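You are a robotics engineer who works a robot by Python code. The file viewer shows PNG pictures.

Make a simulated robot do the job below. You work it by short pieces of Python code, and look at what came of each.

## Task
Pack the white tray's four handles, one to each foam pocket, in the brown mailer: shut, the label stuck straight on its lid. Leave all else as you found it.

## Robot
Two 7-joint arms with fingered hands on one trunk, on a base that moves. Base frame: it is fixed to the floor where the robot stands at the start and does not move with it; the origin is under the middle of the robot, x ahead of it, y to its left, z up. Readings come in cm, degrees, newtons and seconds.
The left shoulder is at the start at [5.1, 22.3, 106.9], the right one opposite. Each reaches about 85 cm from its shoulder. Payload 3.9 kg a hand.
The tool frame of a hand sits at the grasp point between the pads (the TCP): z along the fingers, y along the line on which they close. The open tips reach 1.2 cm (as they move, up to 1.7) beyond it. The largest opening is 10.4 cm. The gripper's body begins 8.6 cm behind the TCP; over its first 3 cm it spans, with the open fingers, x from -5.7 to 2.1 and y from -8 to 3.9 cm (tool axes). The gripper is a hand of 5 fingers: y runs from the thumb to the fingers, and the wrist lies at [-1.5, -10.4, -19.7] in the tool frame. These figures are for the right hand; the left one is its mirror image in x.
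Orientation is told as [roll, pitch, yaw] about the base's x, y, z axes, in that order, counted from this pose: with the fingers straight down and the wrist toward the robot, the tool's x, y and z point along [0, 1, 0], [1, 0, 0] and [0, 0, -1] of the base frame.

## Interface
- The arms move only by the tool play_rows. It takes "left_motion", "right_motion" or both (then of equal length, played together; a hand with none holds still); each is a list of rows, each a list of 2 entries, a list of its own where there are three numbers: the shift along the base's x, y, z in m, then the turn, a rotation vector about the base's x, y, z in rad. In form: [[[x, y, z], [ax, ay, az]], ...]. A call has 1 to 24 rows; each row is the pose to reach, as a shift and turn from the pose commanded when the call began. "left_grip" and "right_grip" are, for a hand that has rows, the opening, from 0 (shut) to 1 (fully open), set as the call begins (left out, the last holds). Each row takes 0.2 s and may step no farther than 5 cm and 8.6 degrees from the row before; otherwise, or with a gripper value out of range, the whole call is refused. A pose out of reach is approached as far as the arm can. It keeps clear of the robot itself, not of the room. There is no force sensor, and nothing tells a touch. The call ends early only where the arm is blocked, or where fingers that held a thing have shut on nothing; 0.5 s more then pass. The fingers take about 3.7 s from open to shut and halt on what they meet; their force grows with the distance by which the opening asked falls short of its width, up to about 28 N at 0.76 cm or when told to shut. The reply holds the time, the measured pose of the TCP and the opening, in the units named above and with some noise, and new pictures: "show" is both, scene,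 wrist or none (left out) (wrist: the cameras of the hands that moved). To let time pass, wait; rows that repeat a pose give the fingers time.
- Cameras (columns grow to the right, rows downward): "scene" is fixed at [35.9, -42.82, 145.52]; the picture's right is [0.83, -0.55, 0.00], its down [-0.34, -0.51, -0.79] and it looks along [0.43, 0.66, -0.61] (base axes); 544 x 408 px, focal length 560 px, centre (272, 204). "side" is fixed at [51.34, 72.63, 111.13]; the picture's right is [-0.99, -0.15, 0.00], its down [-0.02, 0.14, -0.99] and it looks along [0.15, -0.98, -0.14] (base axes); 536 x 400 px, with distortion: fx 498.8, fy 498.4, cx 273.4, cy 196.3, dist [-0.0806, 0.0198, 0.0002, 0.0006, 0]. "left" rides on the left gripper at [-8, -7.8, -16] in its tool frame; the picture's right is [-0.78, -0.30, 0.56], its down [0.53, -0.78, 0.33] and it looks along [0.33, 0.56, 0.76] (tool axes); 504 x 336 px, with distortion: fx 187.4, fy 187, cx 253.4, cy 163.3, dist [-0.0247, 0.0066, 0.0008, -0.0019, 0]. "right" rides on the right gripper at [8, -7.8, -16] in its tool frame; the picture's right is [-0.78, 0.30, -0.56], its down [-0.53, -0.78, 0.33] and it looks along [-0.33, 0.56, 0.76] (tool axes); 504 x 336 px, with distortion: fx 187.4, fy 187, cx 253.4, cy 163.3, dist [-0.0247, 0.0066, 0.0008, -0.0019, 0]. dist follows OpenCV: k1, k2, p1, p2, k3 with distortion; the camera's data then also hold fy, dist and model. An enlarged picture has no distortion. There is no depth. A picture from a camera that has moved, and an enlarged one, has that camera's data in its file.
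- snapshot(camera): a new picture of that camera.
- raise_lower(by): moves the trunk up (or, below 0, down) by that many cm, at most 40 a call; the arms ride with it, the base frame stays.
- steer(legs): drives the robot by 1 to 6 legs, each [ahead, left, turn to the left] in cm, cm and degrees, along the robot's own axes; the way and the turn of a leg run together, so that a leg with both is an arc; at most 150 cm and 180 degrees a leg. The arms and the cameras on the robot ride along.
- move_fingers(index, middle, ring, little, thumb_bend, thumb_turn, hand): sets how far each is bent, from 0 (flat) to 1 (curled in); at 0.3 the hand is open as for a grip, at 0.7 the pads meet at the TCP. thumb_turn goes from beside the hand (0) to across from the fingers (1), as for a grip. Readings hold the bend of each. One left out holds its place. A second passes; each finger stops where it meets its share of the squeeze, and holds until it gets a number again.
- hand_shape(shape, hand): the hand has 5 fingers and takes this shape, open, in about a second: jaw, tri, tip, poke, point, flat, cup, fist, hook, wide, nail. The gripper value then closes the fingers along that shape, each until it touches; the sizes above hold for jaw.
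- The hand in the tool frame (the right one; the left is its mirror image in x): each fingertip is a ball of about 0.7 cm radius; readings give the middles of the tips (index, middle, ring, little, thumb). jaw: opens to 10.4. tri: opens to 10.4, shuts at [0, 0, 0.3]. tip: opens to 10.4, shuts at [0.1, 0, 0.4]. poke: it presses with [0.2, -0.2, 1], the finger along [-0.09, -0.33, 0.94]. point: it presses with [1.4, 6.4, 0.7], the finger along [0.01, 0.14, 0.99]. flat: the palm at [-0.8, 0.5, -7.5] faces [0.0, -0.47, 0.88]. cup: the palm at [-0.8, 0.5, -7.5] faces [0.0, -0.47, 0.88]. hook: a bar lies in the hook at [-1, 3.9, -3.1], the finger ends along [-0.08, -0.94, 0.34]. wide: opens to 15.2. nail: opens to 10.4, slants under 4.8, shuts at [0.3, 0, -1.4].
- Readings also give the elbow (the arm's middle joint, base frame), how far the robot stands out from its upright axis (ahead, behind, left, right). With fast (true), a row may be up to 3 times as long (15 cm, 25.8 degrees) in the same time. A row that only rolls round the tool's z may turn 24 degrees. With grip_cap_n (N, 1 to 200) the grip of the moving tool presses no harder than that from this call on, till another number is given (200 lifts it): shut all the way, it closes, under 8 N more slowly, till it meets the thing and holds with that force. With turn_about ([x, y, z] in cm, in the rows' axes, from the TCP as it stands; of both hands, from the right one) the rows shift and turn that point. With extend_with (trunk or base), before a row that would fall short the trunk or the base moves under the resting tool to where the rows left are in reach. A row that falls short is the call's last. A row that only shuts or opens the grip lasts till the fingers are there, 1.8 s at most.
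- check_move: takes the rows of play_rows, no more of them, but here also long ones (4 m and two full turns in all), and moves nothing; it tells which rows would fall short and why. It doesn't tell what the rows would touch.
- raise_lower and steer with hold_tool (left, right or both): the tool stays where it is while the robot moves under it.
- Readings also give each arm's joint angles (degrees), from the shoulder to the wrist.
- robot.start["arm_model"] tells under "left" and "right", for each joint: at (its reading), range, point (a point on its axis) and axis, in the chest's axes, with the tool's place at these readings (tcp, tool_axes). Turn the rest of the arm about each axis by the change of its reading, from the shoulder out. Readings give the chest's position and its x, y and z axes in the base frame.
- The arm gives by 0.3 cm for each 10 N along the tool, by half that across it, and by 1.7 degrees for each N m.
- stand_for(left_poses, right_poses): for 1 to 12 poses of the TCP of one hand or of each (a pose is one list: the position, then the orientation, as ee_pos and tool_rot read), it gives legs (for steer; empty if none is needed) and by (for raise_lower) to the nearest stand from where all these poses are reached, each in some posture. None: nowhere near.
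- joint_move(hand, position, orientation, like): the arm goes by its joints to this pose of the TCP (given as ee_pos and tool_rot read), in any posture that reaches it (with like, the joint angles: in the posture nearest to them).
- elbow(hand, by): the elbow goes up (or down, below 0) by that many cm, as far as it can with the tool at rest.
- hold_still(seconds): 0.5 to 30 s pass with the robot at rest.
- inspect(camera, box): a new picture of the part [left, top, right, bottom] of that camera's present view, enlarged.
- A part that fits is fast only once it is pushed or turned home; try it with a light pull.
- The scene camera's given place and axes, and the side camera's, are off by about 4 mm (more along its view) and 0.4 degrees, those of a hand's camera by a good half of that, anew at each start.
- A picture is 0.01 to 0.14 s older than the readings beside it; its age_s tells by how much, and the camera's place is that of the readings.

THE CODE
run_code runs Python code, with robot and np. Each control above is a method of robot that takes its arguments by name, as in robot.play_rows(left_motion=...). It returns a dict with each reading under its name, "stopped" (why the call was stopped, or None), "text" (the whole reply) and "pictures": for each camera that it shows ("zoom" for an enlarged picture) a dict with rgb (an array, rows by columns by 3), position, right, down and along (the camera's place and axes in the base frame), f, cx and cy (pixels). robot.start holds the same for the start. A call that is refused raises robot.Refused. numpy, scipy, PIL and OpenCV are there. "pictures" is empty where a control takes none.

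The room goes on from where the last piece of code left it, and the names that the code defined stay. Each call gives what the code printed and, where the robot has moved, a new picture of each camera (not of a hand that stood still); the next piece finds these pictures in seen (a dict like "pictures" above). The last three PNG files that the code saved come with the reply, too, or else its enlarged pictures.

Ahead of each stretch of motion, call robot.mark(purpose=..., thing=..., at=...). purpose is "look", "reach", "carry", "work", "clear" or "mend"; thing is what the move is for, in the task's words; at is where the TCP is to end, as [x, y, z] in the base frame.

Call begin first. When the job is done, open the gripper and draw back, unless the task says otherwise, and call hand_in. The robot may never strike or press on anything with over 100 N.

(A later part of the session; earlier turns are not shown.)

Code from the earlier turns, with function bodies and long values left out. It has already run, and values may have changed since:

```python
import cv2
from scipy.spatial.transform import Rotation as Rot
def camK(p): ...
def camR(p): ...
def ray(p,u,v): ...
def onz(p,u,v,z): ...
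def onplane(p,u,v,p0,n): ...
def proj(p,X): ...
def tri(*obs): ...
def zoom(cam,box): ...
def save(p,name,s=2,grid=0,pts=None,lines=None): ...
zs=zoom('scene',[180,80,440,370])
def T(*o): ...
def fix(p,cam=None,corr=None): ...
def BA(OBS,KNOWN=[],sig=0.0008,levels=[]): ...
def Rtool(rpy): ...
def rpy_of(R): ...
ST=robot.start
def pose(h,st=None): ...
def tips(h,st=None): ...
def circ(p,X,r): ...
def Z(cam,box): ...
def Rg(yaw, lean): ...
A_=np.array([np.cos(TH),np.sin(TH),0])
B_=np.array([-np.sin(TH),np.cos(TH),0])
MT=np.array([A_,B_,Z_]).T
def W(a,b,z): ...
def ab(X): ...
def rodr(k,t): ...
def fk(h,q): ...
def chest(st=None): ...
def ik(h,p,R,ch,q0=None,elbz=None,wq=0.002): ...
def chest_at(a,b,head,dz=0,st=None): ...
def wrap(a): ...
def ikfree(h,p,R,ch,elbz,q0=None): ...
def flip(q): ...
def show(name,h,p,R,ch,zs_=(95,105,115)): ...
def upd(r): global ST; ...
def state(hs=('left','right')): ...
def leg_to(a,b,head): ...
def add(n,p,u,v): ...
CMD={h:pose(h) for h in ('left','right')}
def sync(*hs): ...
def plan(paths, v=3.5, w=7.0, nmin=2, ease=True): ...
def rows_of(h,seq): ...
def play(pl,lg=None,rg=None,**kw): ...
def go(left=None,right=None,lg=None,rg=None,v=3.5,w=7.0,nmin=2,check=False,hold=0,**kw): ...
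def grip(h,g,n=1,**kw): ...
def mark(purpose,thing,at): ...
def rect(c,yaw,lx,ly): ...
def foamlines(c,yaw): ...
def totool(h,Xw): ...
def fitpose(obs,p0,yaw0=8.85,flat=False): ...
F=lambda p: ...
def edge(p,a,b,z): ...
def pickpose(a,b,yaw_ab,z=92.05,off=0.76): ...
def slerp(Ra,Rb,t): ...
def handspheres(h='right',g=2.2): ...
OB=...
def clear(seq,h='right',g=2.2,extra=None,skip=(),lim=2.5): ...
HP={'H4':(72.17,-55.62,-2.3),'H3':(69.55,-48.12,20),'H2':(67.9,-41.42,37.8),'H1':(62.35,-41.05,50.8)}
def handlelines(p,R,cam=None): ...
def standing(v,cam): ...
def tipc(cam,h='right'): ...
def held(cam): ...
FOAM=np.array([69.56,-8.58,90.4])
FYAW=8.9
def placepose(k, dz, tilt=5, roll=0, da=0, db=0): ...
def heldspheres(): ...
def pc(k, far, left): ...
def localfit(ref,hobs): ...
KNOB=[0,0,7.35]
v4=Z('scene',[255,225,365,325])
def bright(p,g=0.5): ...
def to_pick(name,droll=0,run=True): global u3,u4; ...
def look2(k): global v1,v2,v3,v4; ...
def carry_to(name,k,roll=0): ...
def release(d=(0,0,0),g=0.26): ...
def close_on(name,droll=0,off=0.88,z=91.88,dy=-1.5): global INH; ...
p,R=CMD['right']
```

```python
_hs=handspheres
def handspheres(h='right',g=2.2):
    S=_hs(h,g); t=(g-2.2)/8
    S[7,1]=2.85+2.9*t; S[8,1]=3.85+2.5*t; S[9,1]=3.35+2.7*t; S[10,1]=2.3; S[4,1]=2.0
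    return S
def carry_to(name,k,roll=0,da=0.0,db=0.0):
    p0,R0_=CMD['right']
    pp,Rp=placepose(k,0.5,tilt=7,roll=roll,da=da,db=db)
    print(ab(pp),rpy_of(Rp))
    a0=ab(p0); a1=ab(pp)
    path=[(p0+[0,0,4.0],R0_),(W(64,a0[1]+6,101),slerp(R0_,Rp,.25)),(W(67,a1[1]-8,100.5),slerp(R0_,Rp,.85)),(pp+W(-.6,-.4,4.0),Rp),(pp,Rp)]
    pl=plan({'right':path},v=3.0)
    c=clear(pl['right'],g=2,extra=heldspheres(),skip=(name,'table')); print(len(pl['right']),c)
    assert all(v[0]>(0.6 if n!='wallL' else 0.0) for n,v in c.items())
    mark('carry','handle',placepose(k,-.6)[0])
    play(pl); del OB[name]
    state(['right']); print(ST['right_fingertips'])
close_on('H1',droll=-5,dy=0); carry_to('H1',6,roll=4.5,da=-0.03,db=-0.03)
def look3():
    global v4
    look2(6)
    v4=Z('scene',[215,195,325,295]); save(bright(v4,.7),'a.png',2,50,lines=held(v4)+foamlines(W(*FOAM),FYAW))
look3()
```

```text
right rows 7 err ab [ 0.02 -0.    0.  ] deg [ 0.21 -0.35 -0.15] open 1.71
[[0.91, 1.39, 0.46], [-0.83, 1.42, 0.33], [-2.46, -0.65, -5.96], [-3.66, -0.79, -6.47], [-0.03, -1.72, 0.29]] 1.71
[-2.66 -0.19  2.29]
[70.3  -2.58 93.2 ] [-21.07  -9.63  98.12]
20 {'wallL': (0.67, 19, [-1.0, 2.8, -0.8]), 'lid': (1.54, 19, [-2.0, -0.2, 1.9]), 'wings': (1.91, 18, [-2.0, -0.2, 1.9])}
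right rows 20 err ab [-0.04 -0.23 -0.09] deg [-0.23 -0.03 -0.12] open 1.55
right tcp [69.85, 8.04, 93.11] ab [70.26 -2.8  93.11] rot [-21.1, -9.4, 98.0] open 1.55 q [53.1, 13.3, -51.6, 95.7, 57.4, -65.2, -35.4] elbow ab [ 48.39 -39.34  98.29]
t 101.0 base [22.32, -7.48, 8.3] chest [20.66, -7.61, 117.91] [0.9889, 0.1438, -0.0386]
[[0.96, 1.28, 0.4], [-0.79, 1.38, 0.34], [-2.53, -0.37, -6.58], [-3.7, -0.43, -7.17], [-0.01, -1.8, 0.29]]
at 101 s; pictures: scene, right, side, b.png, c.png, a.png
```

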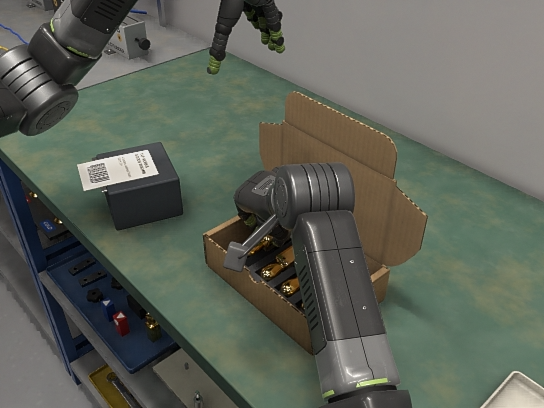

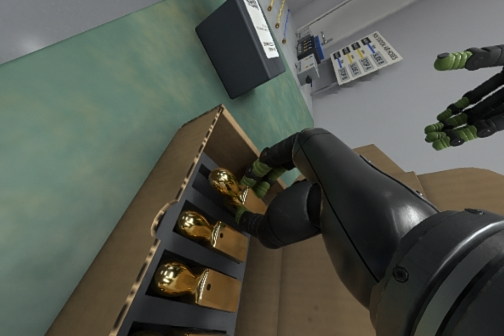

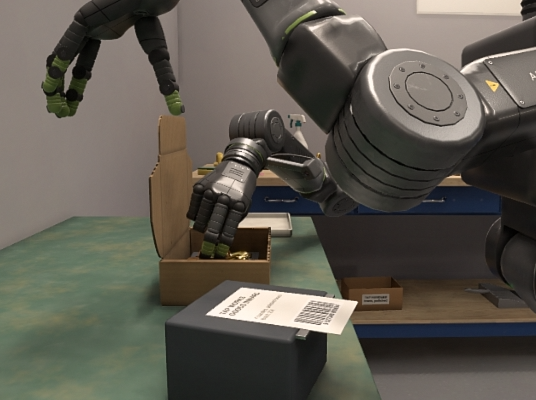

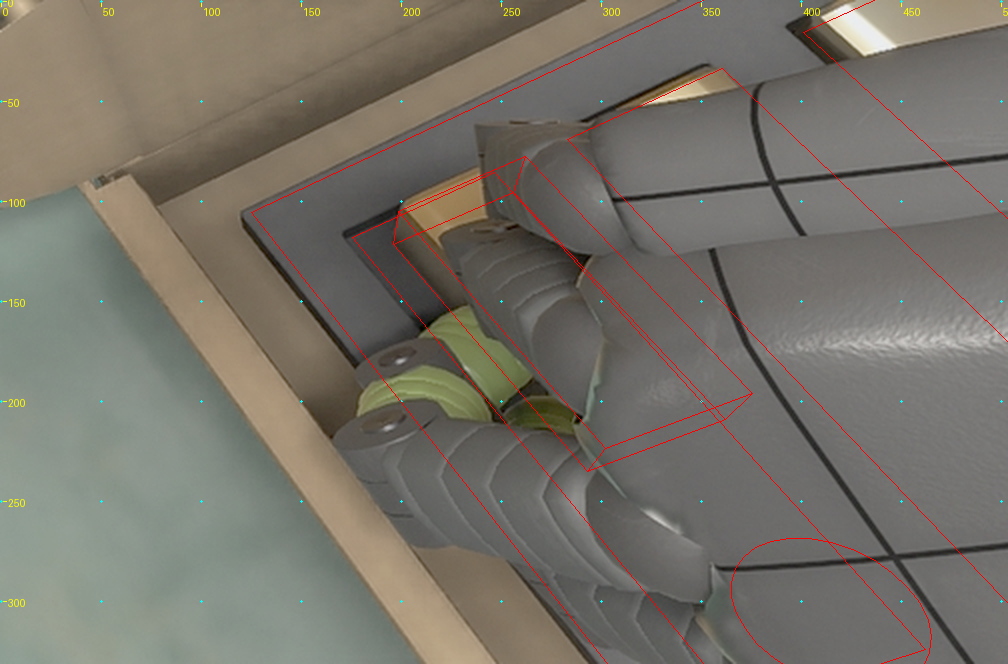

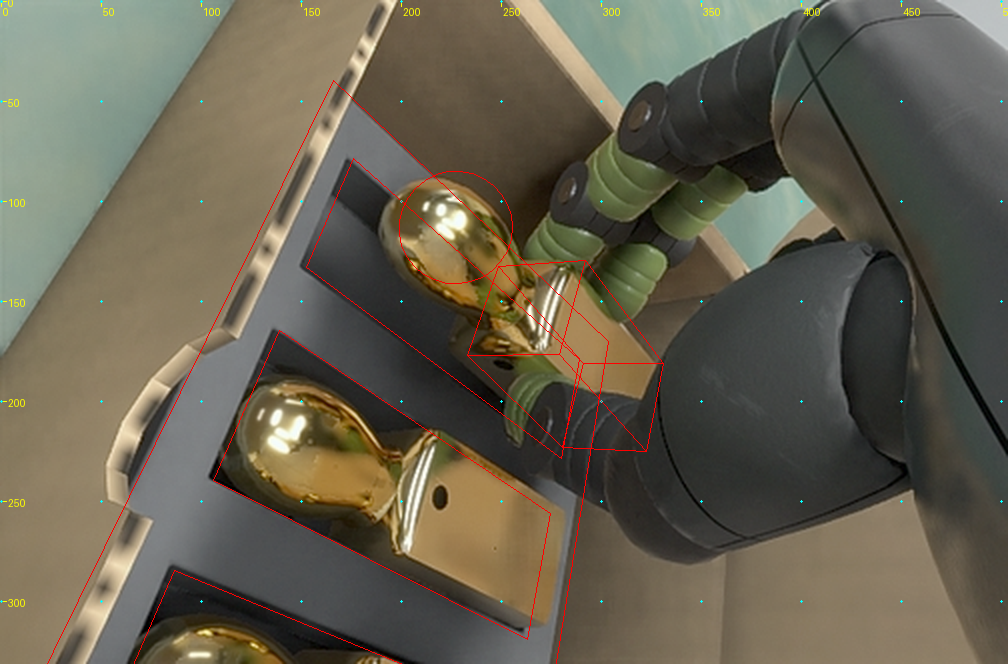

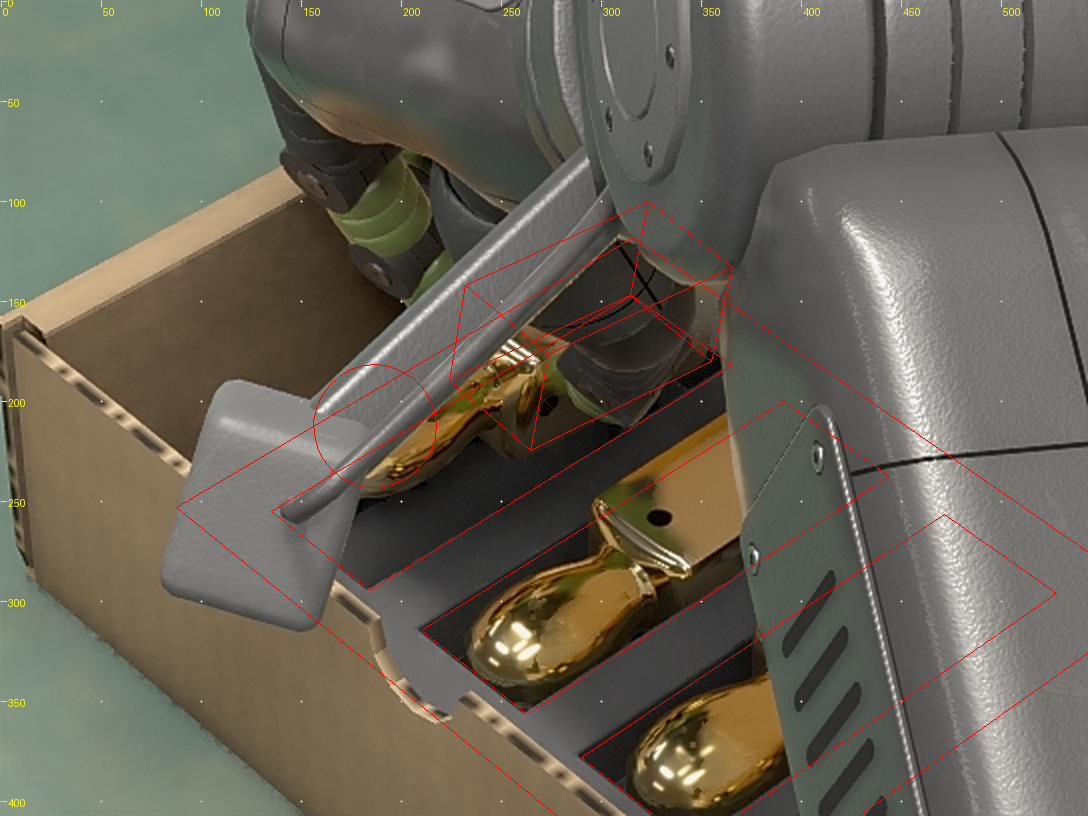

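```python
ref=[(pc(1,0,1),v1,346,157),(pc(1,0,0),v1,300,266),(pc(2,0,1),v1,273,329),(pc(2,0,0),v1,208,477),(pc(3,0,1),v1,169,565),
(pc(1,1,1),v3,343,233),(pc(0,1,1),v3,241,211),(pc(2,1,0),v3,708,64),(pc(3,1,1),v3,786,25),
(pc(2,0,1),v4,419,630),(pc(2,0,0),v4,524,713),(pc(3,0,1),v4,577,757)]
save(bright(v2,.6),'a.png',2,50,lines=held(v2)+foamlines(W(*FOAM),FYAW))
hobs=[([-1.1,0,4.2],v1,504,363),([-1.1,0,4.2],v4,549,405),([-1.07,1.07,4.46],v1,449,350),([-1.07,1.07,4.46],v4,519,461),([1.07,-1.07,0],v3,404,209),([1.07,1.07,0],v3,398,239),(KNOB,v1,435,232)]
INH2=localfit(ref,hobs); print(INH2)
```

```text
shift ab [-0.14 -0.17 -0.06] rot ab [ 1.51 -0.29 -0.29] base [73.42 -3.01 91.86] tip [65.06 -2.98 92.84] res [0.07 0.08 0.11 0.11 0.02 0.06 0.09]
(array([-2.52, -0.36,  2.27]), array([[ 0.02,  0.47,  0.88],
       [ 1.  , -0.06,  0.01],
       [ 0.06,  0.88, -0.47]]))
at 101 s; pictures: a.png
```

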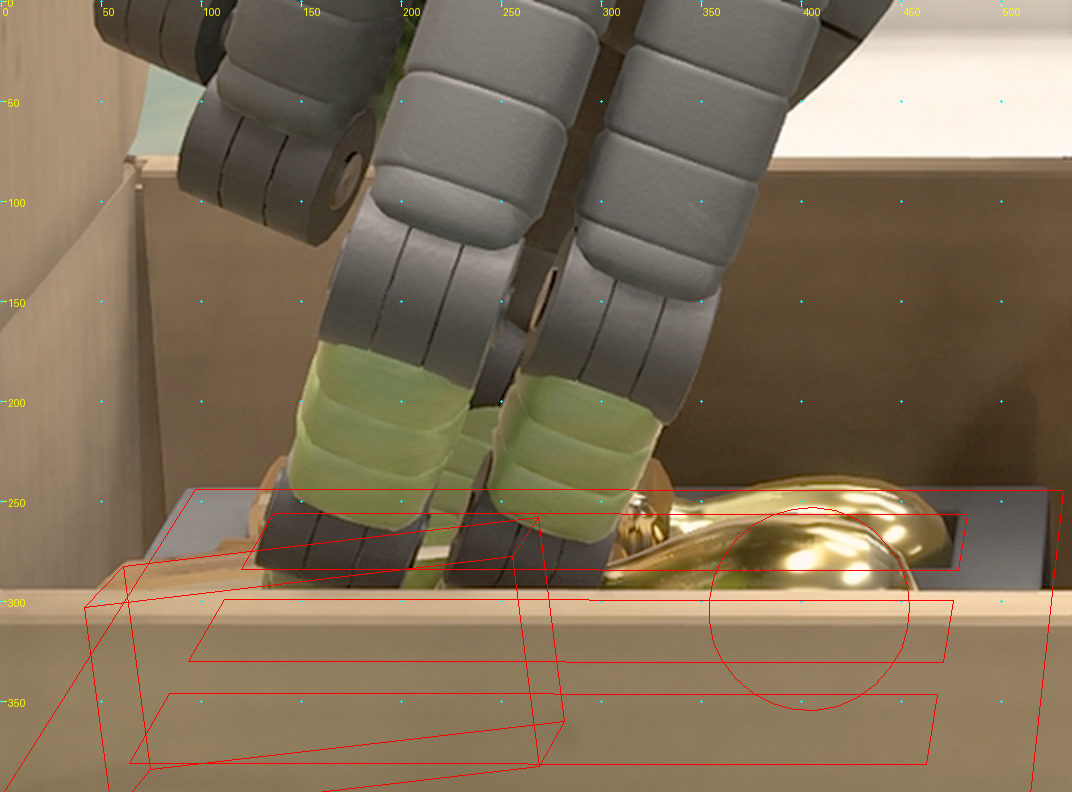

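```python
INH=INH2
p,R=CMD['right']
go(right=[(p+W(.2,.39,-.1),R),(p+W(.24,.39,-1.15),R)],v=.5)
print(ST['right_fingertips'],ab(pose('right')[0])); look3()
```

```text
right rows 5 err ab [ 0.07 -0.19 -0.08] deg [-0.23 -0.03 -0.12] open 1.55
[[0.96, 1.28, 0.4], [-0.79, 1.38, 0.34], [-2.53, -0.37, -6.58], [-3.7, -0.43, -7.17], [-0.01, -1.8, 0.29]] [70.6  -2.38 91.97]
at 102 s; pictures: scene, right, side, b.png, c.png, a.png
```

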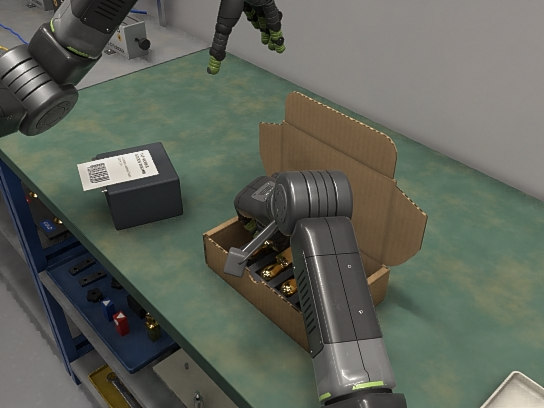

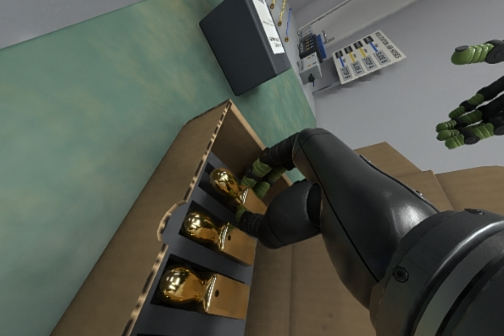

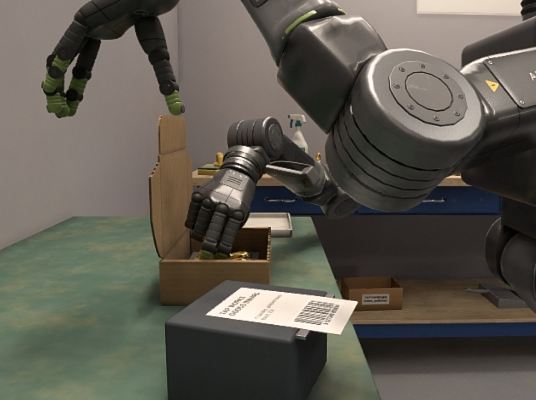

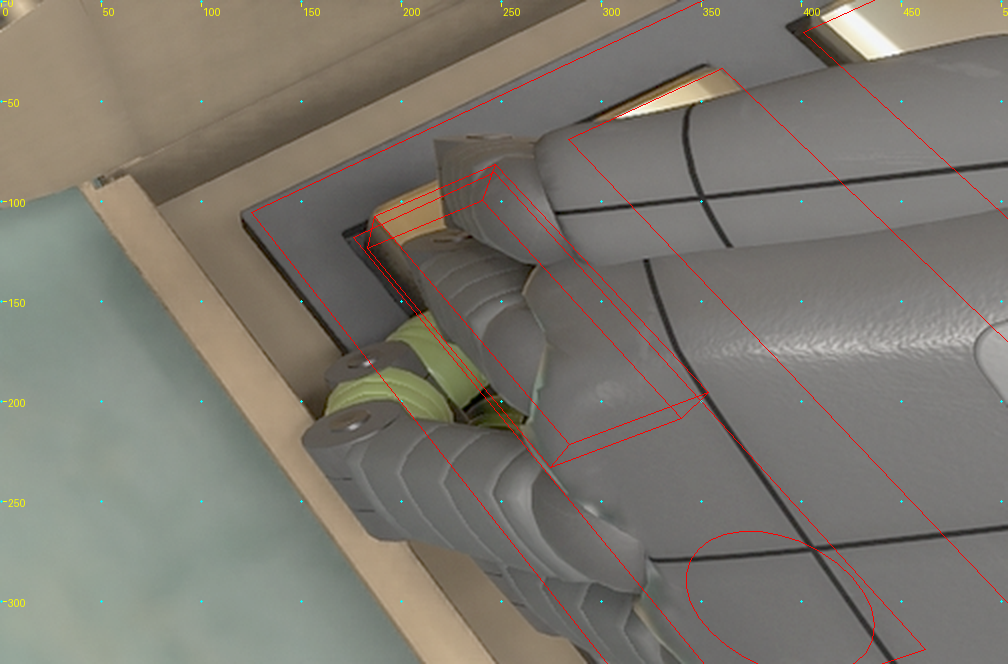

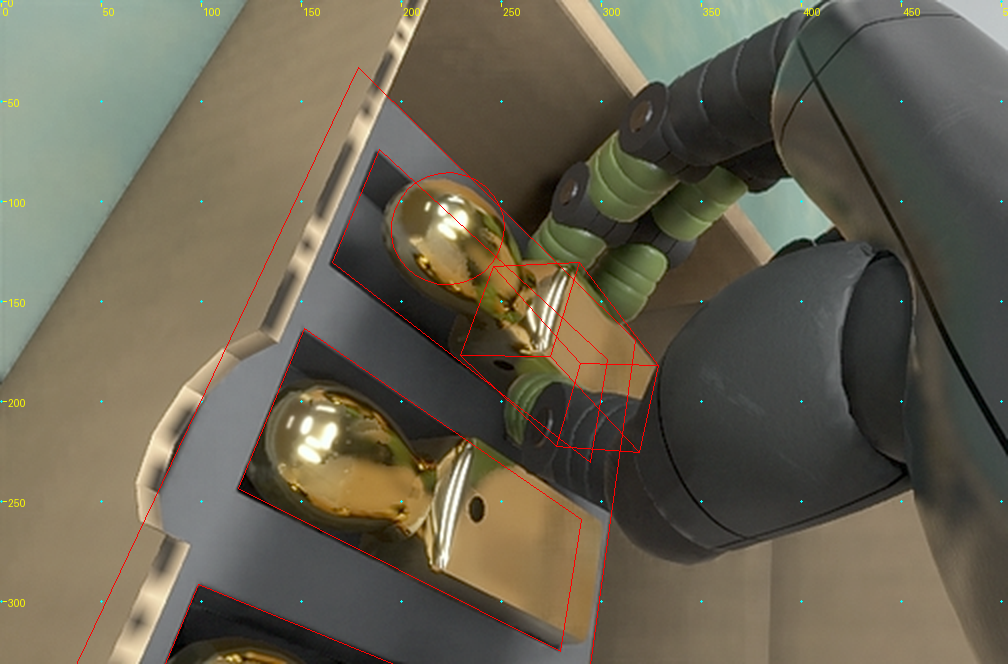

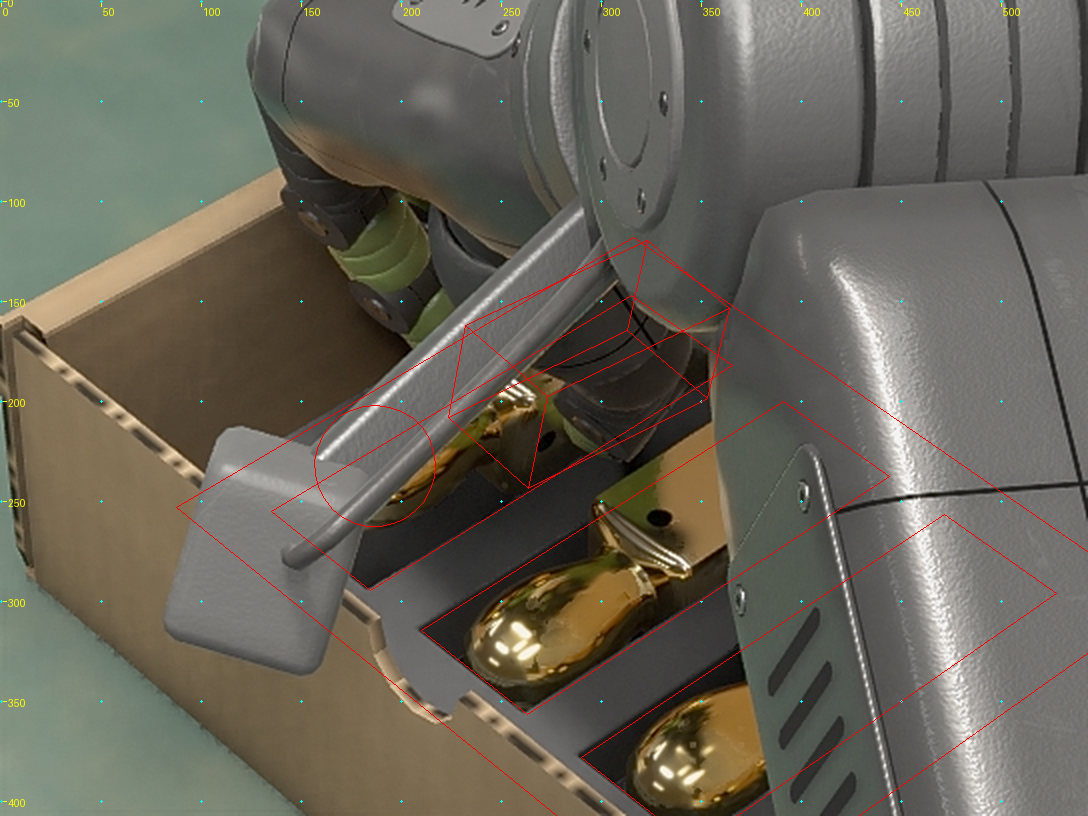

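```python
release((0,-.05,0),g=0.235)
```

```text
[70.6  -2.38 91.97]
right rows 4 err ab [ 0.16 -0.21 -0.14] deg [-0.13 -0.03 -0.22] open 2.43
at 104 s; pictures: scene, right, side, a.png, b.png
```

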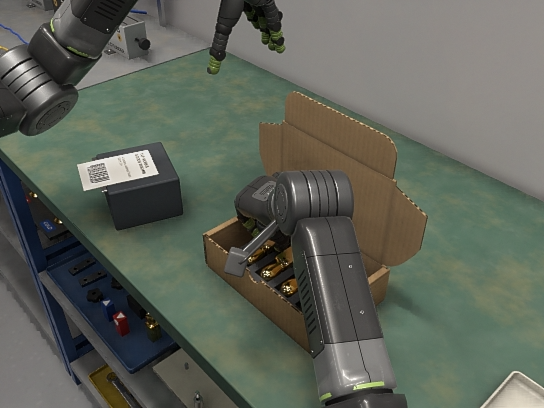

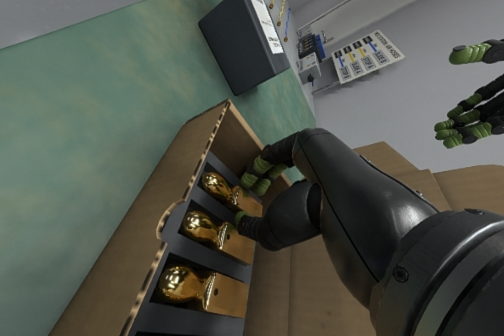

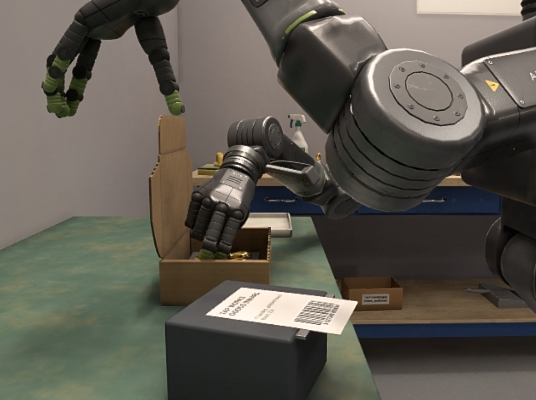

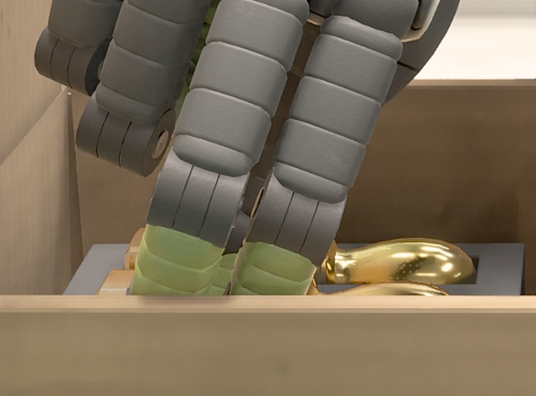

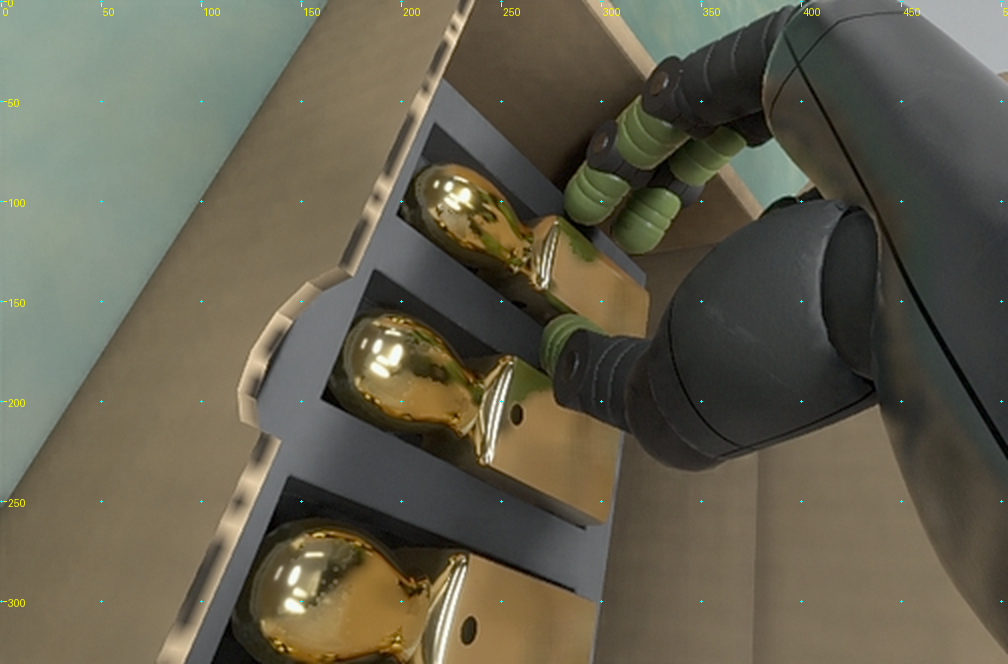

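```python
g=fix(zs)
for n,uv in [('rw',(757,524)),('rw',(790,522)),('rw',(825,502)),('rw',(855,477)),('rw',(874,384)),('rw',(787,298)),('lidR',(787,284)),('tuck',(778,277)),('tuck',(789,205)),('tuck',(780,172)),('tuck',(757,155)),('tuck',(502,33)),('tuck',(478,48)),('tuck',(473,113)),('lw',(466,124)),('lw',(402,121)),('lw',(403,208)),('lw',(422,272)),('lw',(450,320)),('crease',(748,515)),('crease',(464,335))]:
    print(n,ab(onplane(g,uv[0]/2,uv[1]/2,W(76.1,0,0),A_)))
q1=Z('side',[140,105,215,175]); save(q1,'a.png',2,50)
q2=Z('side',[145,235,200,280]); save(q2,'b.png',2,50)
```

```text
rw [ 76.1  -18.9   94.26]
rw [ 76.1  -20.58  95.58]
rw [ 76.1  -22.09  97.88]
rw [ 76.1  -23.22 100.13]
rw [ 76.1  -23.14 105.18]
rw [ 76.1  -18.43 106.97]
lidR [ 76.1  -18.32 107.63]
tuck [ 76.1  -17.83 107.73]
tuck [ 76.1  -17.79 111.26]
tuck [ 76.1  -17.12 112.5 ]
tuck [ 76.1  -15.92 112.76]
tuck [ 76.1   -1.18 112.72]
tuck [ 76.1    0.37 111.38]
tuck [ 76.1    0.62 107.82]
lw [ 76.1    1.1  107.01]
lw [ 76.1    5.85 105.18]
lw [76.1   5.85 99.89]
lw [76.1   4.34 96.5 ]
lw [76.1   2.09 94.5 ]
crease [ 76.1  -18.35  94.44]
crease [76.1   0.97 94.11]
at 104 s; pictures: a.png, b.png
```

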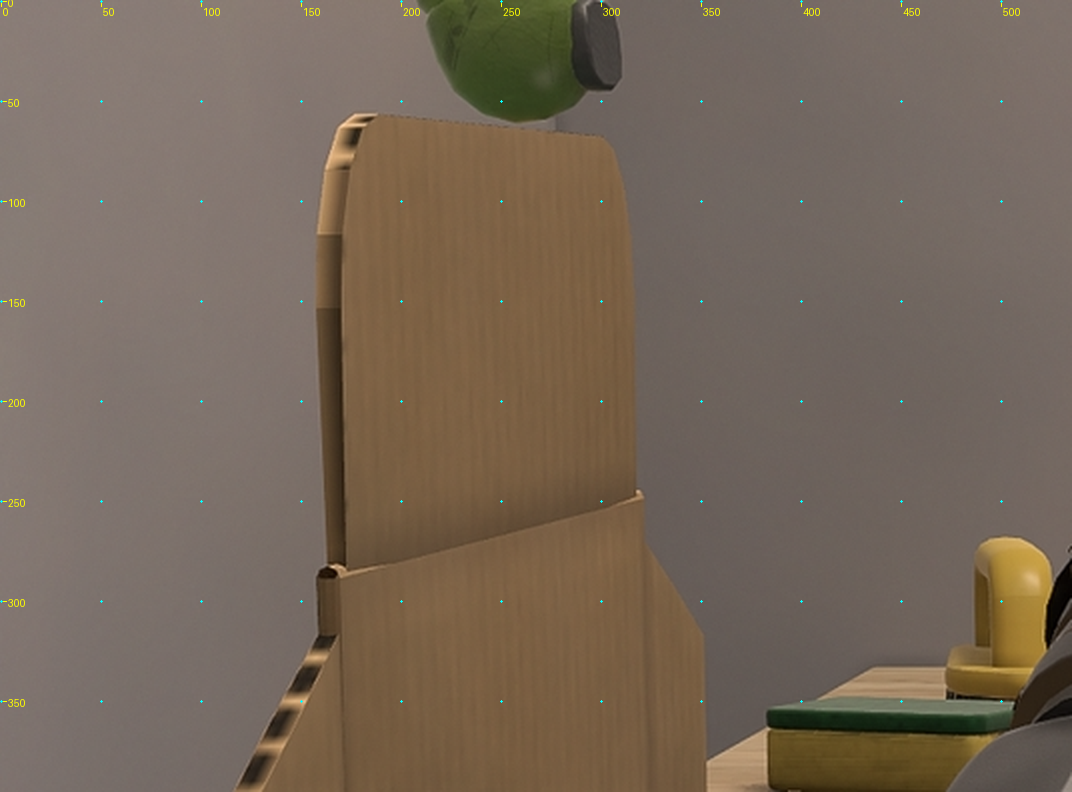

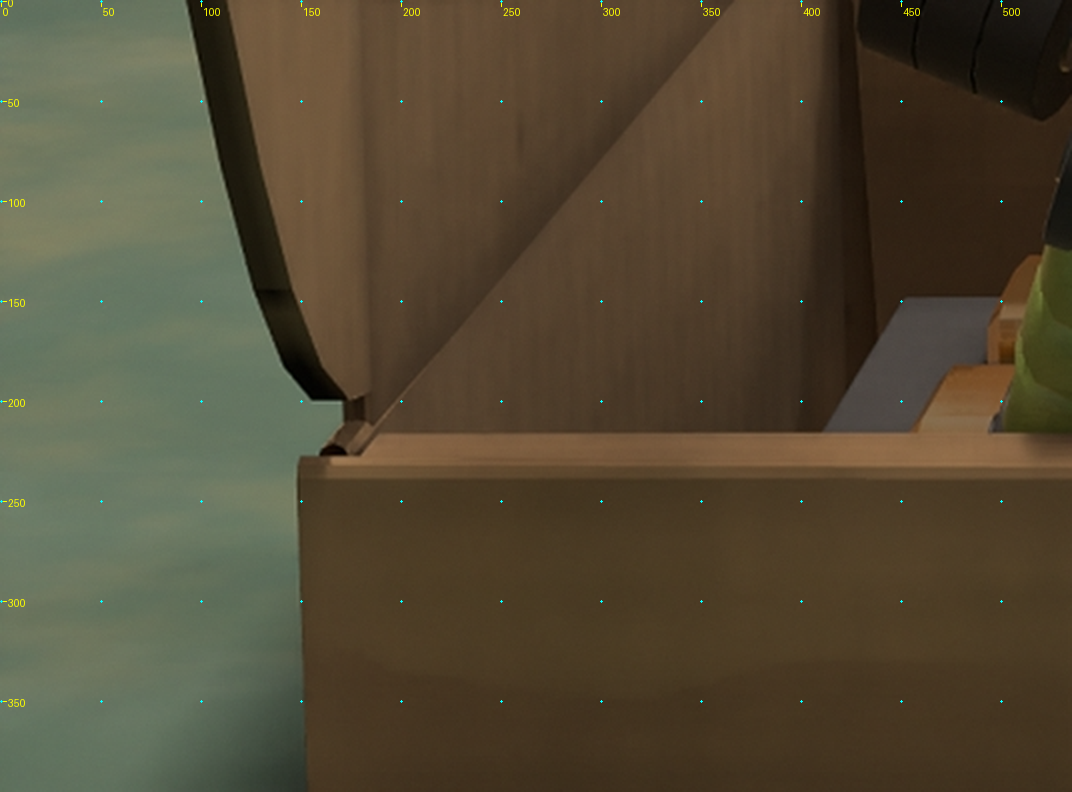

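```python
LID=dict(a=76.15,z=94.1,bc=-8.62,hw=9.62,L=13.4)
def lidframe(th):
    t=np.radians(th); return np.array([LID['a'],LID['bc'],LID['z']]),np.array([-np.cos(t),0,np.sin(t)]),np.array([-np.sin(t),0,-np.cos(t)])
Bv=np.array([0,1.,0])
def lidpt(th,s,y=0,out=0):
    H,e,n=lidframe(th); return W(*(H+s*e+y*Bv-out*n))
def wingpt(th,sg,phi,s,r,out=0):
    H,e,n=lidframe(th); f=np.radians(phi)
    return W(*(H+s*e+sg*LID['hw']*Bv+r*(sg*np.cos(f)*Bv+np.sin(f)*n)+out*(sg*np.sin(f)*Bv-np.cos(f)*n)))
def tuckpt(th,psi,r,y=0,out=0):
    H,e,n=lidframe(th); f=np.radians(psi)
    return W(*(H+LID['L']*e+y*Bv+r*(np.cos(f)*e+np.sin(f)*n)+out*(np.sin(f)*e-np.cos(f)*n)))
WING=[(.3,0),(.4,.9),(1.4,2.3),(2.4,3.3),(3.8,3.9),(5.9,4.85),(11.05,4.85),(12.9,0)]
TUCK=[(0,-9.2),(3.6,-9.2),(4.8,-8.6),(5.2,-7.4),(5.2,7.4),(4.8,8.6),(3.6,9.2),(0,9.2)]
def lidlines(th,pl,pr,psi):
    return [np.array([lidpt(th,s,y) for s,y in [(0,9.62),(13.4,9.62),(13.4,-9.62),(0,-9.62),(0,9.62)]]),
            np.array([wingpt(th,1,pl,s,r) for s,r in WING]),np.array([wingpt(th,-1,pr,s,r) for s,r in WING]),np.array([tuckpt(th,psi,r,y) for r,y in TUCK])]
def polydist(C,poly):
    o=poly[0]; n=np.cross(poly[2]-o,poly[-2]-o); n/=np.linalg.norm(n); u=poly[2]-o; u/=np.linalg.norm(u); v=np.cross(n,u)
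    P2=np.c_[(poly-o)@u,(poly-o)@v].astype(np.float32)
    d2=np.array([max(0,-cv2.pointPolygonTest(P2,(float((c-o)@u),float((c-o)@v)),True)) for c in C])
    return np.hypot(d2,(C-o)@n)
def handspheres(h='right',g=2.2,shape='tri'):
    I=lambda *y: np.interp(g,[0,2.2,4.65,10.3],y)
    S=[(.85,I(.7,1.8,3.19,5.8),.4,.78),(1.0,I(1.5,2.5,3.97,5.6),-1.0,.82),(1.1,I(1.9,2.75,4.1,5.4),-2.3,.85),(1.2,I(2.4,3.0,4.2,5.1),-3.6,.95),(1.2,I(2.2,2.6,3.3,3.8),-5.5,1.0),(1.2,2.2,-7.5,1.25),
       (-.9,I(.7,1.8,3.19,5.94),.4,.78),(-.95,I(1.9,2.9,4.3,6.4),-.9,.82),(-1,I(2.6,3.4,4.6,6.3),-2.2,.85),(-1,I(3.3,3.9,4.9,6.2),-3.6,.95),(-1,2.5,-7.5,1.25),
       (-4.5,1.2,-8,1.4),(-1.5,-1.5,-10.5,3.4),(-1.5,-5.5,-13.5,4.0),(-1.5,-10.4,-19.7,5),
       (0,-I(.8,1.9,3.23,5.9),.3,.8),(0.1,-I(1.9,2.8,3.96,5.5),-1.6,.95),(0.1,-I(2.5,3.1,3.9,5.1),-3,.95),(0,-I(3,3.4,3.9,4.7),-4.8,1.25),(0,-3.0,-8,1.8),(8,-7.8,-16.5,2.5),(4.5,-7.8,-16,1)]
    if shape=='tri': S+=[(-3,2.5,-3.6,1.1),(-4.5,2.2,-4.7,1.1),(-2.8,0,-4.3,1),(-4,0,-5.2,1)]
    else: S+=[(-2.8,I(.8,1.9,3.3,6),0,.78),(-2.9,I(2,3,4.3,6.3),-1.3,.82),(-3,I(3,3.6,4.6,5.9),-4,.95),(-4.25,I(1,2,3.3,5.7),-1.6,.75),(-4.7,I(2.6,3.1,3.9,4.8),-5,.9)]
    S=np.array(S)
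    if h=='left': S[:,0]*=-1
    return S
def lidclear(p,R,h,g,cfg,shape='tri'):
    S=handspheres(h,g,shape); C=p+S[:,:3]@R.T; out={}
    for n,poly in zip(('lid','wL','wR','tuck'),lidlines(*cfg)):
        d=polydist(C,poly)-S[:,3]-.13; j=d.argmin(); out[n]=(round(float(d[j]),2),int(j))
    return out
def handsgap(l,r,gl,gr,sl='jaw',sr='tri'):
    A=handspheres('left',gl,sl);B=handspheres('right',gr,sr)
    CA=l[0]+A[:,:3]@l[1].T; CB=r[0]+B[:,:3]@r[1].T
    return float((np.linalg.norm(CA[:,None]-CB[None],axis=2)-A[:,3][:,None]-B[:,3][None]).min())
MIR=MT@np.diag([1,-1,1.])@MT.T
def mirror(R): return MIR@R@np.diag([-1,1,1.])
def Rab(yaw,lean,pitch=0): return Rot.from_rotvec(-np.radians(pitch)*B_).as_matrix()@Rg(yaw+8.85,lean)
RB=Rab(-8,-72)
pB=lidpt(90,9.0,-6.6,out=-1.25)-RB@np.array([.8,5.8,.3])
print('back',ab(pB),'wrist',ab(pB+RB@[-1.5,-10.4,-19.7]))
for psi in (0,120,135): print(psi,lidclear(pB,RB,'right',10.3,(90,0,0,psi)))
RT=mirror(Rab(0,0,25)); tipL=np.array([0.3,3.4,.4])
def tuckpose(psi,r=4.0,th=90,out=.9): return tuckpt(th,psi,r,0,out)-RT@tipL,RT
for psi in (0,30,60,90,120,135):
    p,R=tuckpose(psi); print(psi,ab(p),lidclear(p,R,'left',5.2,(90,0,0,psi),'jaw'),round(handsgap((p,R),(pB,RB),5.2,10.3),1))
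sync()
for k in ('lid','wings'): OB.pop(k,None)
OB['printer']=([55,14,88],[71,30,95.7])
p0,R0_=CMD['right']
RP=[(p0+W(-1,-1,4.5),R0_),(W(67,-11,101),slerp(R0_,RB,.5)),(pB+W(-1.2,0,0),RB),(pB,RB)]
pT=tuckpose(-12)[0]
LP=[(W(77.5,7,114.5),slerp(CMD['left'][1],RT,.15)),(W(75.5,-3,115),slerp(CMD['left'][1],RT,.7)),(pT+W(0.2,0,1.5),RT),(pT,RT)]
pl=go(left=LP,right=RP,check=True)
for i,(l,r_) in enumerate(zip(pl['left'],pl['right'])):
    gr=min(10.3,2.4+.56*(i+2)); gl=max(5.2,10.3-.56*(i+1))
    print(i,min(lidclear(*l,'left',gl,(90,0,0,0),'jaw').values()),min(lidclear(*r_,'right',gr,(90,0,0,0)).values()),round(handsgap(l,r_,gl,gr),1),clear([r_],g=gr,lim=1.5))
```

```text
back [ 69.08 -14.94 102.43] wrist [ 56.11 -32.51 107.09]
0 {'lid': (-0.06, 7), 'wL': (15.25, 0), 'wR': (0.18, 8), 'tuck': (2.74, 3)}
120 {'lid': (-0.06, 7), 'wL': (15.25, 0), 'wR': (0.18, 8), 'tuck': (0.41, 3)}
135 {'lid': (-0.06, 7), 'wL': (15.25, 0), 'wR': (0.18, 8), 'tuck': (-0.18, 3)}
0 [ 73.8   -8.92 110.43] {'lid': (3.22, 0), 'wL': (7.65, 25), 'wR': (8.74, 0), 'tuck': (-0.19, 25)} 7.2
30 [ 71.68  -8.92 110.34] {'lid': (3.2, 0), 'wL': (7.79, 22), 'wR': (8.72, 0), 'tuck': (0.03, 0)} 7.3
60 [ 69.89  -8.92 109.21] {'lid': (3.17, 6), 'wL': (7.64, 25), 'wR': (8.65, 0), 'tuck': (0.03, 0)} 6.3
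90 [ 68.9   -8.92 107.33] {'lid': (3.14, 6), 'wL': (7.19, 25), 'wR': (8.55, 0), 'tuck': (0.01, 0)} 4.8
120 [ 68.99  -8.92 105.21] {'lid': (2.54, 7), 'wL': (6.53, 25), 'wR': (8.26, 1), 'tuck': (-0.02, 6)} 3.9
135 [ 69.43  -8.92 104.23] {'lid': (2.06, 7), 'wL': (6.17, 25), 'wR': (8.04, 1), 'tuck': (-0.03, 6)} 3.6
21 rows; every row is in reach
left fingertips at the last pose, as now bent (base frame): [[80.4, 2.8, 112.5], [80.3, 4.5, 112.4], [80.0, 6.2, 112.8], [78.7, 7.5, 114.4], [69.8, 1.8, 107.6]]
right fingertips at the last pose, as now bent (base frame): [[72.2, -3.5, 103.2], [72.2, -4.0, 101.6], [70.1, -11.2, 102.1], [70.0, -12.1, 101.1], [68.3, -3.9, 102.4]]
0 (8.78, 15) (2.08, 23) 14.0 {'wallL': (0.34, 0, [1.0, 3.3, -1.0])}
1 (6.72, 15) (2.83, 23) 11.0 {}
2 (4.9, 15) (3.14, 23) 9.8 {}
3 (4.11, 15) (3.11, 23) 9.4 {}
4 (3.66, 15) (3.04, 23) 8.9 {}
5 (3.4, 15) (2.98, 23) 8.6 {}
6 (3.22, 15) (2.95, 23) 8.5 {}
7 (3.05, 15) (2.96, 23) 8.5 {}
8 (2.92, 15) (3.03, 23) 8.7 {}
9 (3.0, 15) (3.14, 23) 8.6 {}
10 (3.09, 15) (3.17, 9) 8.5 {}
11 (3.06, 0) (2.8, 9) 8.4 {}
12 (2.97, 0) (2.46, 7) 8.4 {}
13 (2.86, 0) (2.24, 7) 8.5 {}
14 (2.72, 0) (2.07, 7) 8.6 {}
15 (2.54, 0) (1.95, 7) 8.7 {}
16 (2.29, 0) (1.86, 7) 8.8 {}
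17 (1.96, 0) (1.77, 7) 8.7 {}
18 (1.48, 0) (1.61, 7) 8.5 {}
19 (0.95, 22) (0.92, 7) 7.6 {}
20 (0.18, 25) (-0.06, 7) 7.1 {}
at 104 s; pictures: scene, side
```

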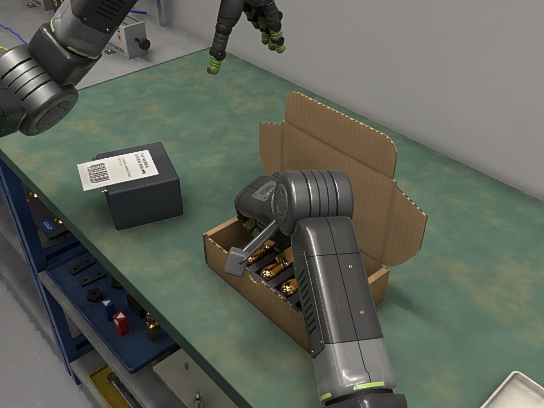

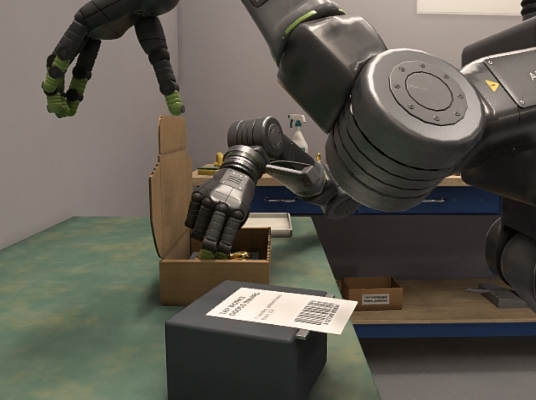

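```python
go(right=[RP[0]],v=3)
mark('reach','mailer lid',pT)
RP2=[(W(67.5,-9,100),slerp(R0_,RB,.3)),(W(67.5,-13.5,102),slerp(R0_,RB,.75)),(pB+W(-1.0,0,0),RB),(pB+W(-.1,0,0),RB)]
go(left=LP,right=RP2,lg=0.52,rg=1.0)
state(); print(ST['left_fingertips'],ST['right_fingertips'])
def looklid(cfg,right=False):
    global y1,y2,y3
    y1=Z('side',[130,85,300,290]); save(y1,'a.png',2,50,lines=lidlines(*cfg))
    y2=Z('scene',[200,70,440,350]); save(y2,'b.png',2,50,lines=lidlines(*cfg))
looklid((90,0,0,0))
```

```text
right rows 3 err ab [-0.17 -0.08 -0.1 ] deg [-0.1  0.   0.1] open 2.48
left rows 20 err ab [0.03 0.2  0.05] deg [ 0.36 -0.   -0.18] open 5.33
right rows 20 err ab [-0.2  -0.09  0.06] deg [-0.2   0.03 -0.05] open 9.95
left tcp [75.09, 2.87, 110.2] ab [ 74.64  -8.72 110.2 ] rot [0.4, -25.0, 8.5] open 5.33 q [73.5, 16.2, -57.7, 111.6, 16.7, -102.8, 61.3] elbow ab [ 54.18  18.97 108.43]
right tcp [70.28, -4.27, 102.49] ab [ 68.79 -15.03 102.49] rot [71.8, 0.0, 0.8] open 9.95 q [18.9, 12.9, -10.4, 121.3, 46.2, -61.9, 60.6] elbow ab [ 33.94 -40.21  87.59]
t 110.6 base [22.32, -7.48, 8.3] chest [20.78, -7.74, 117.78] [0.9889, 0.1439, -0.0379]
[[-0.65, 3.37, 0.41], [1.07, 3.36, 0.42], [2.75, 3.53, -0.01], [4.2, 3.66, -1.17], [-0.04, -3.57, 0.27]] [[0.92, 5.85, 0.28], [-0.73, 5.96, 0.41], [-2.54, -0.7, -5.6], [-3.63, -0.83, -6.2], [0.02, -5.91, 0.19]]
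at 111 s; pictures: scene, right, left, side, a.png, b.png
```

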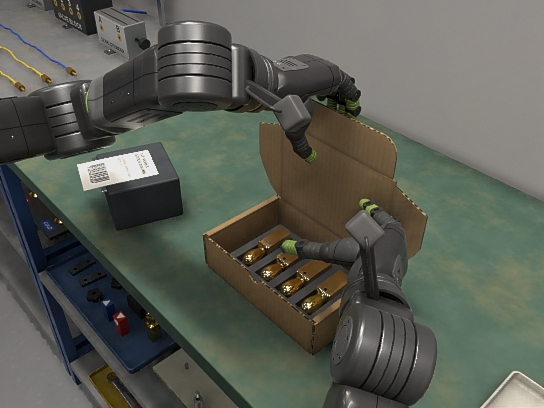

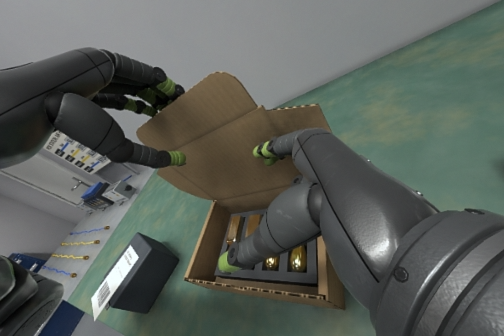

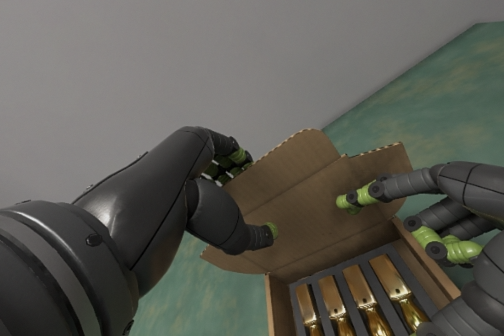

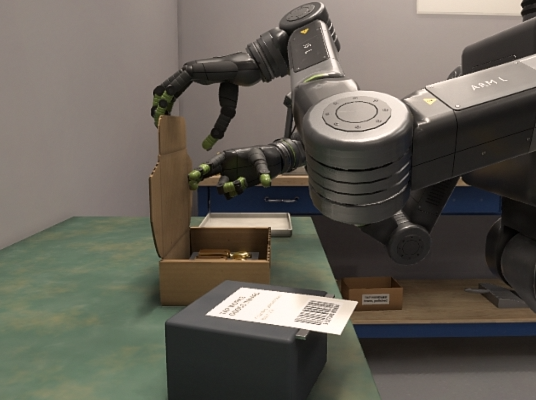

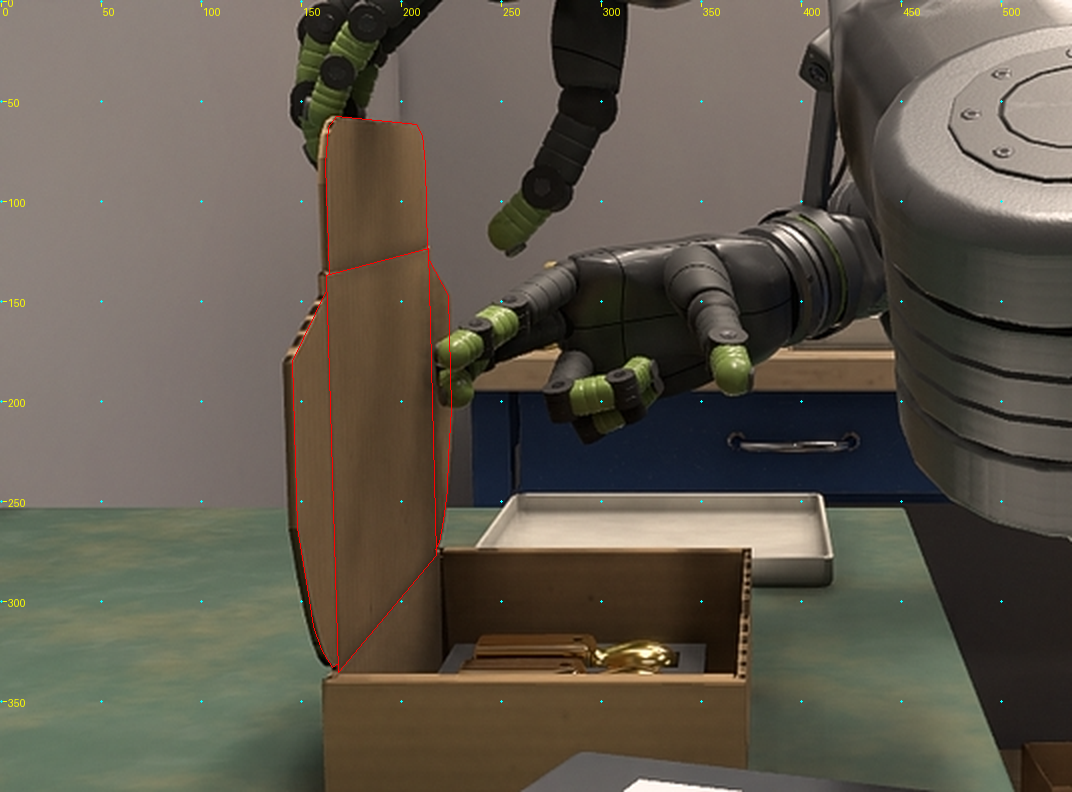

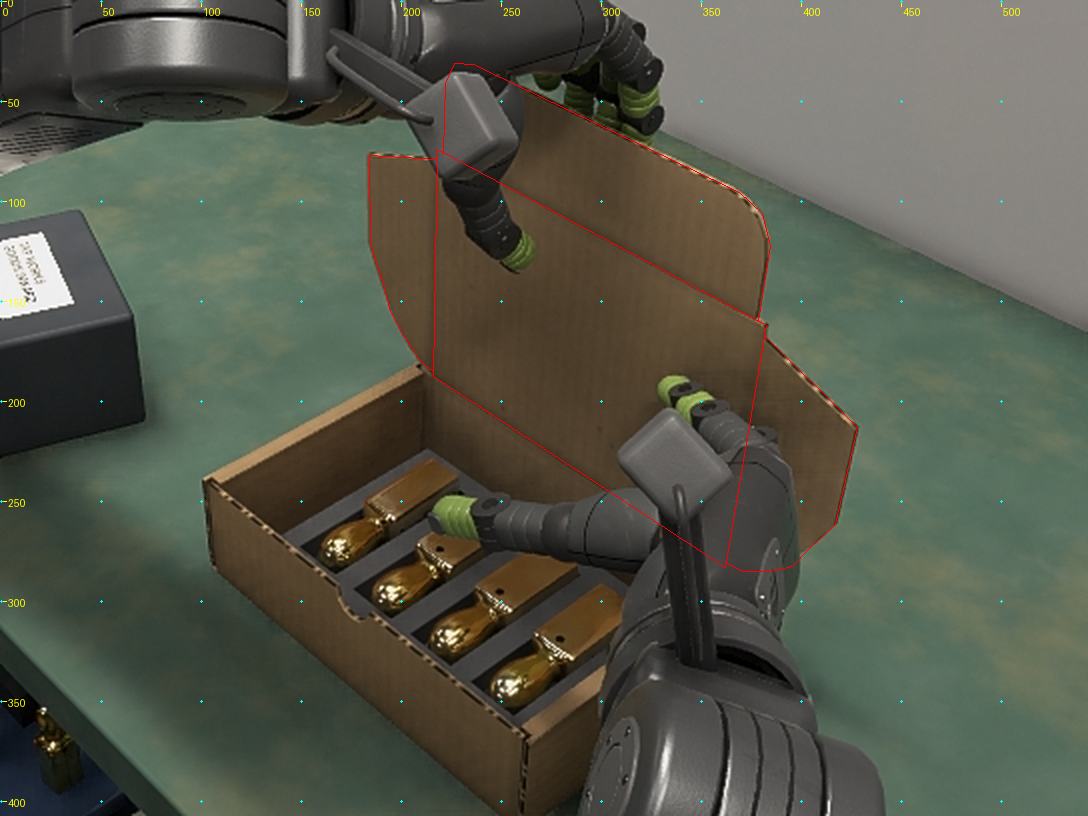

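```python
r=upd(robot.elbow(hand='left',by=9)); state(['left'])
mark('work','mailer front flap',tuckpose(130)[0])
LP=[tuckpose(s) for s in (0,20,40,60,80,100,115,130)]
RP=[(pB+W(.55,0,-.2),RB)]*len(LP)
go(left=LP,right=RP,v=0.9)
state()
looklid((90,0,0,130))
```

```text
left tcp [75.11, 2.87, 110.23] ab [ 74.66  -8.72 110.23] rot [0.4, -25.1, 8.5] open 5.33 q [90.8, 23.1, -77.4, 111.6, 30.9, -94.8, 79.0] elbow ab [ 54.34  22.2  117.52]
t 111.8 base [22.32, -7.48, 8.3] chest [20.72, -7.84, 117.9] [0.9889, 0.1439, -0.0369]
left rows 13 err ab [-0.08  0.09  0.65] deg [-0.   -0.7  -0.05] open 5.33
right rows 13 err ab [-0.38 -0.02 -0.18] deg [-0.26  1.05  0.05] open 10.17
left tcp [69.71, 1.92, 105.19] ab [ 69.18  -8.83 105.19] rot [0.0, -25.7, 8.8] open 5.33 q [85.4, 23.7, -82.0, 122.9, 24.1, -101.7, 87.2] elbow ab [ 53.92  22.51 114.56]
right tcp [70.73, -4.13, 102.05] ab [ 69.25 -14.96 102.05] rot [71.6, 1.0, 0.9] open 10.17 q [19.3, 12.6, -10.7, 119.8, 46.2, -61.9, 60.4] elbow ab [ 33.9  -39.79  87.7 ]
t 114.8 base [22.32, -7.48, 8.3] chest [20.67, -7.85, 117.87] [0.9889, 0.1439, -0.0366]
at 115 s; pictures: scene, right, left, side, a.png, b.png
```

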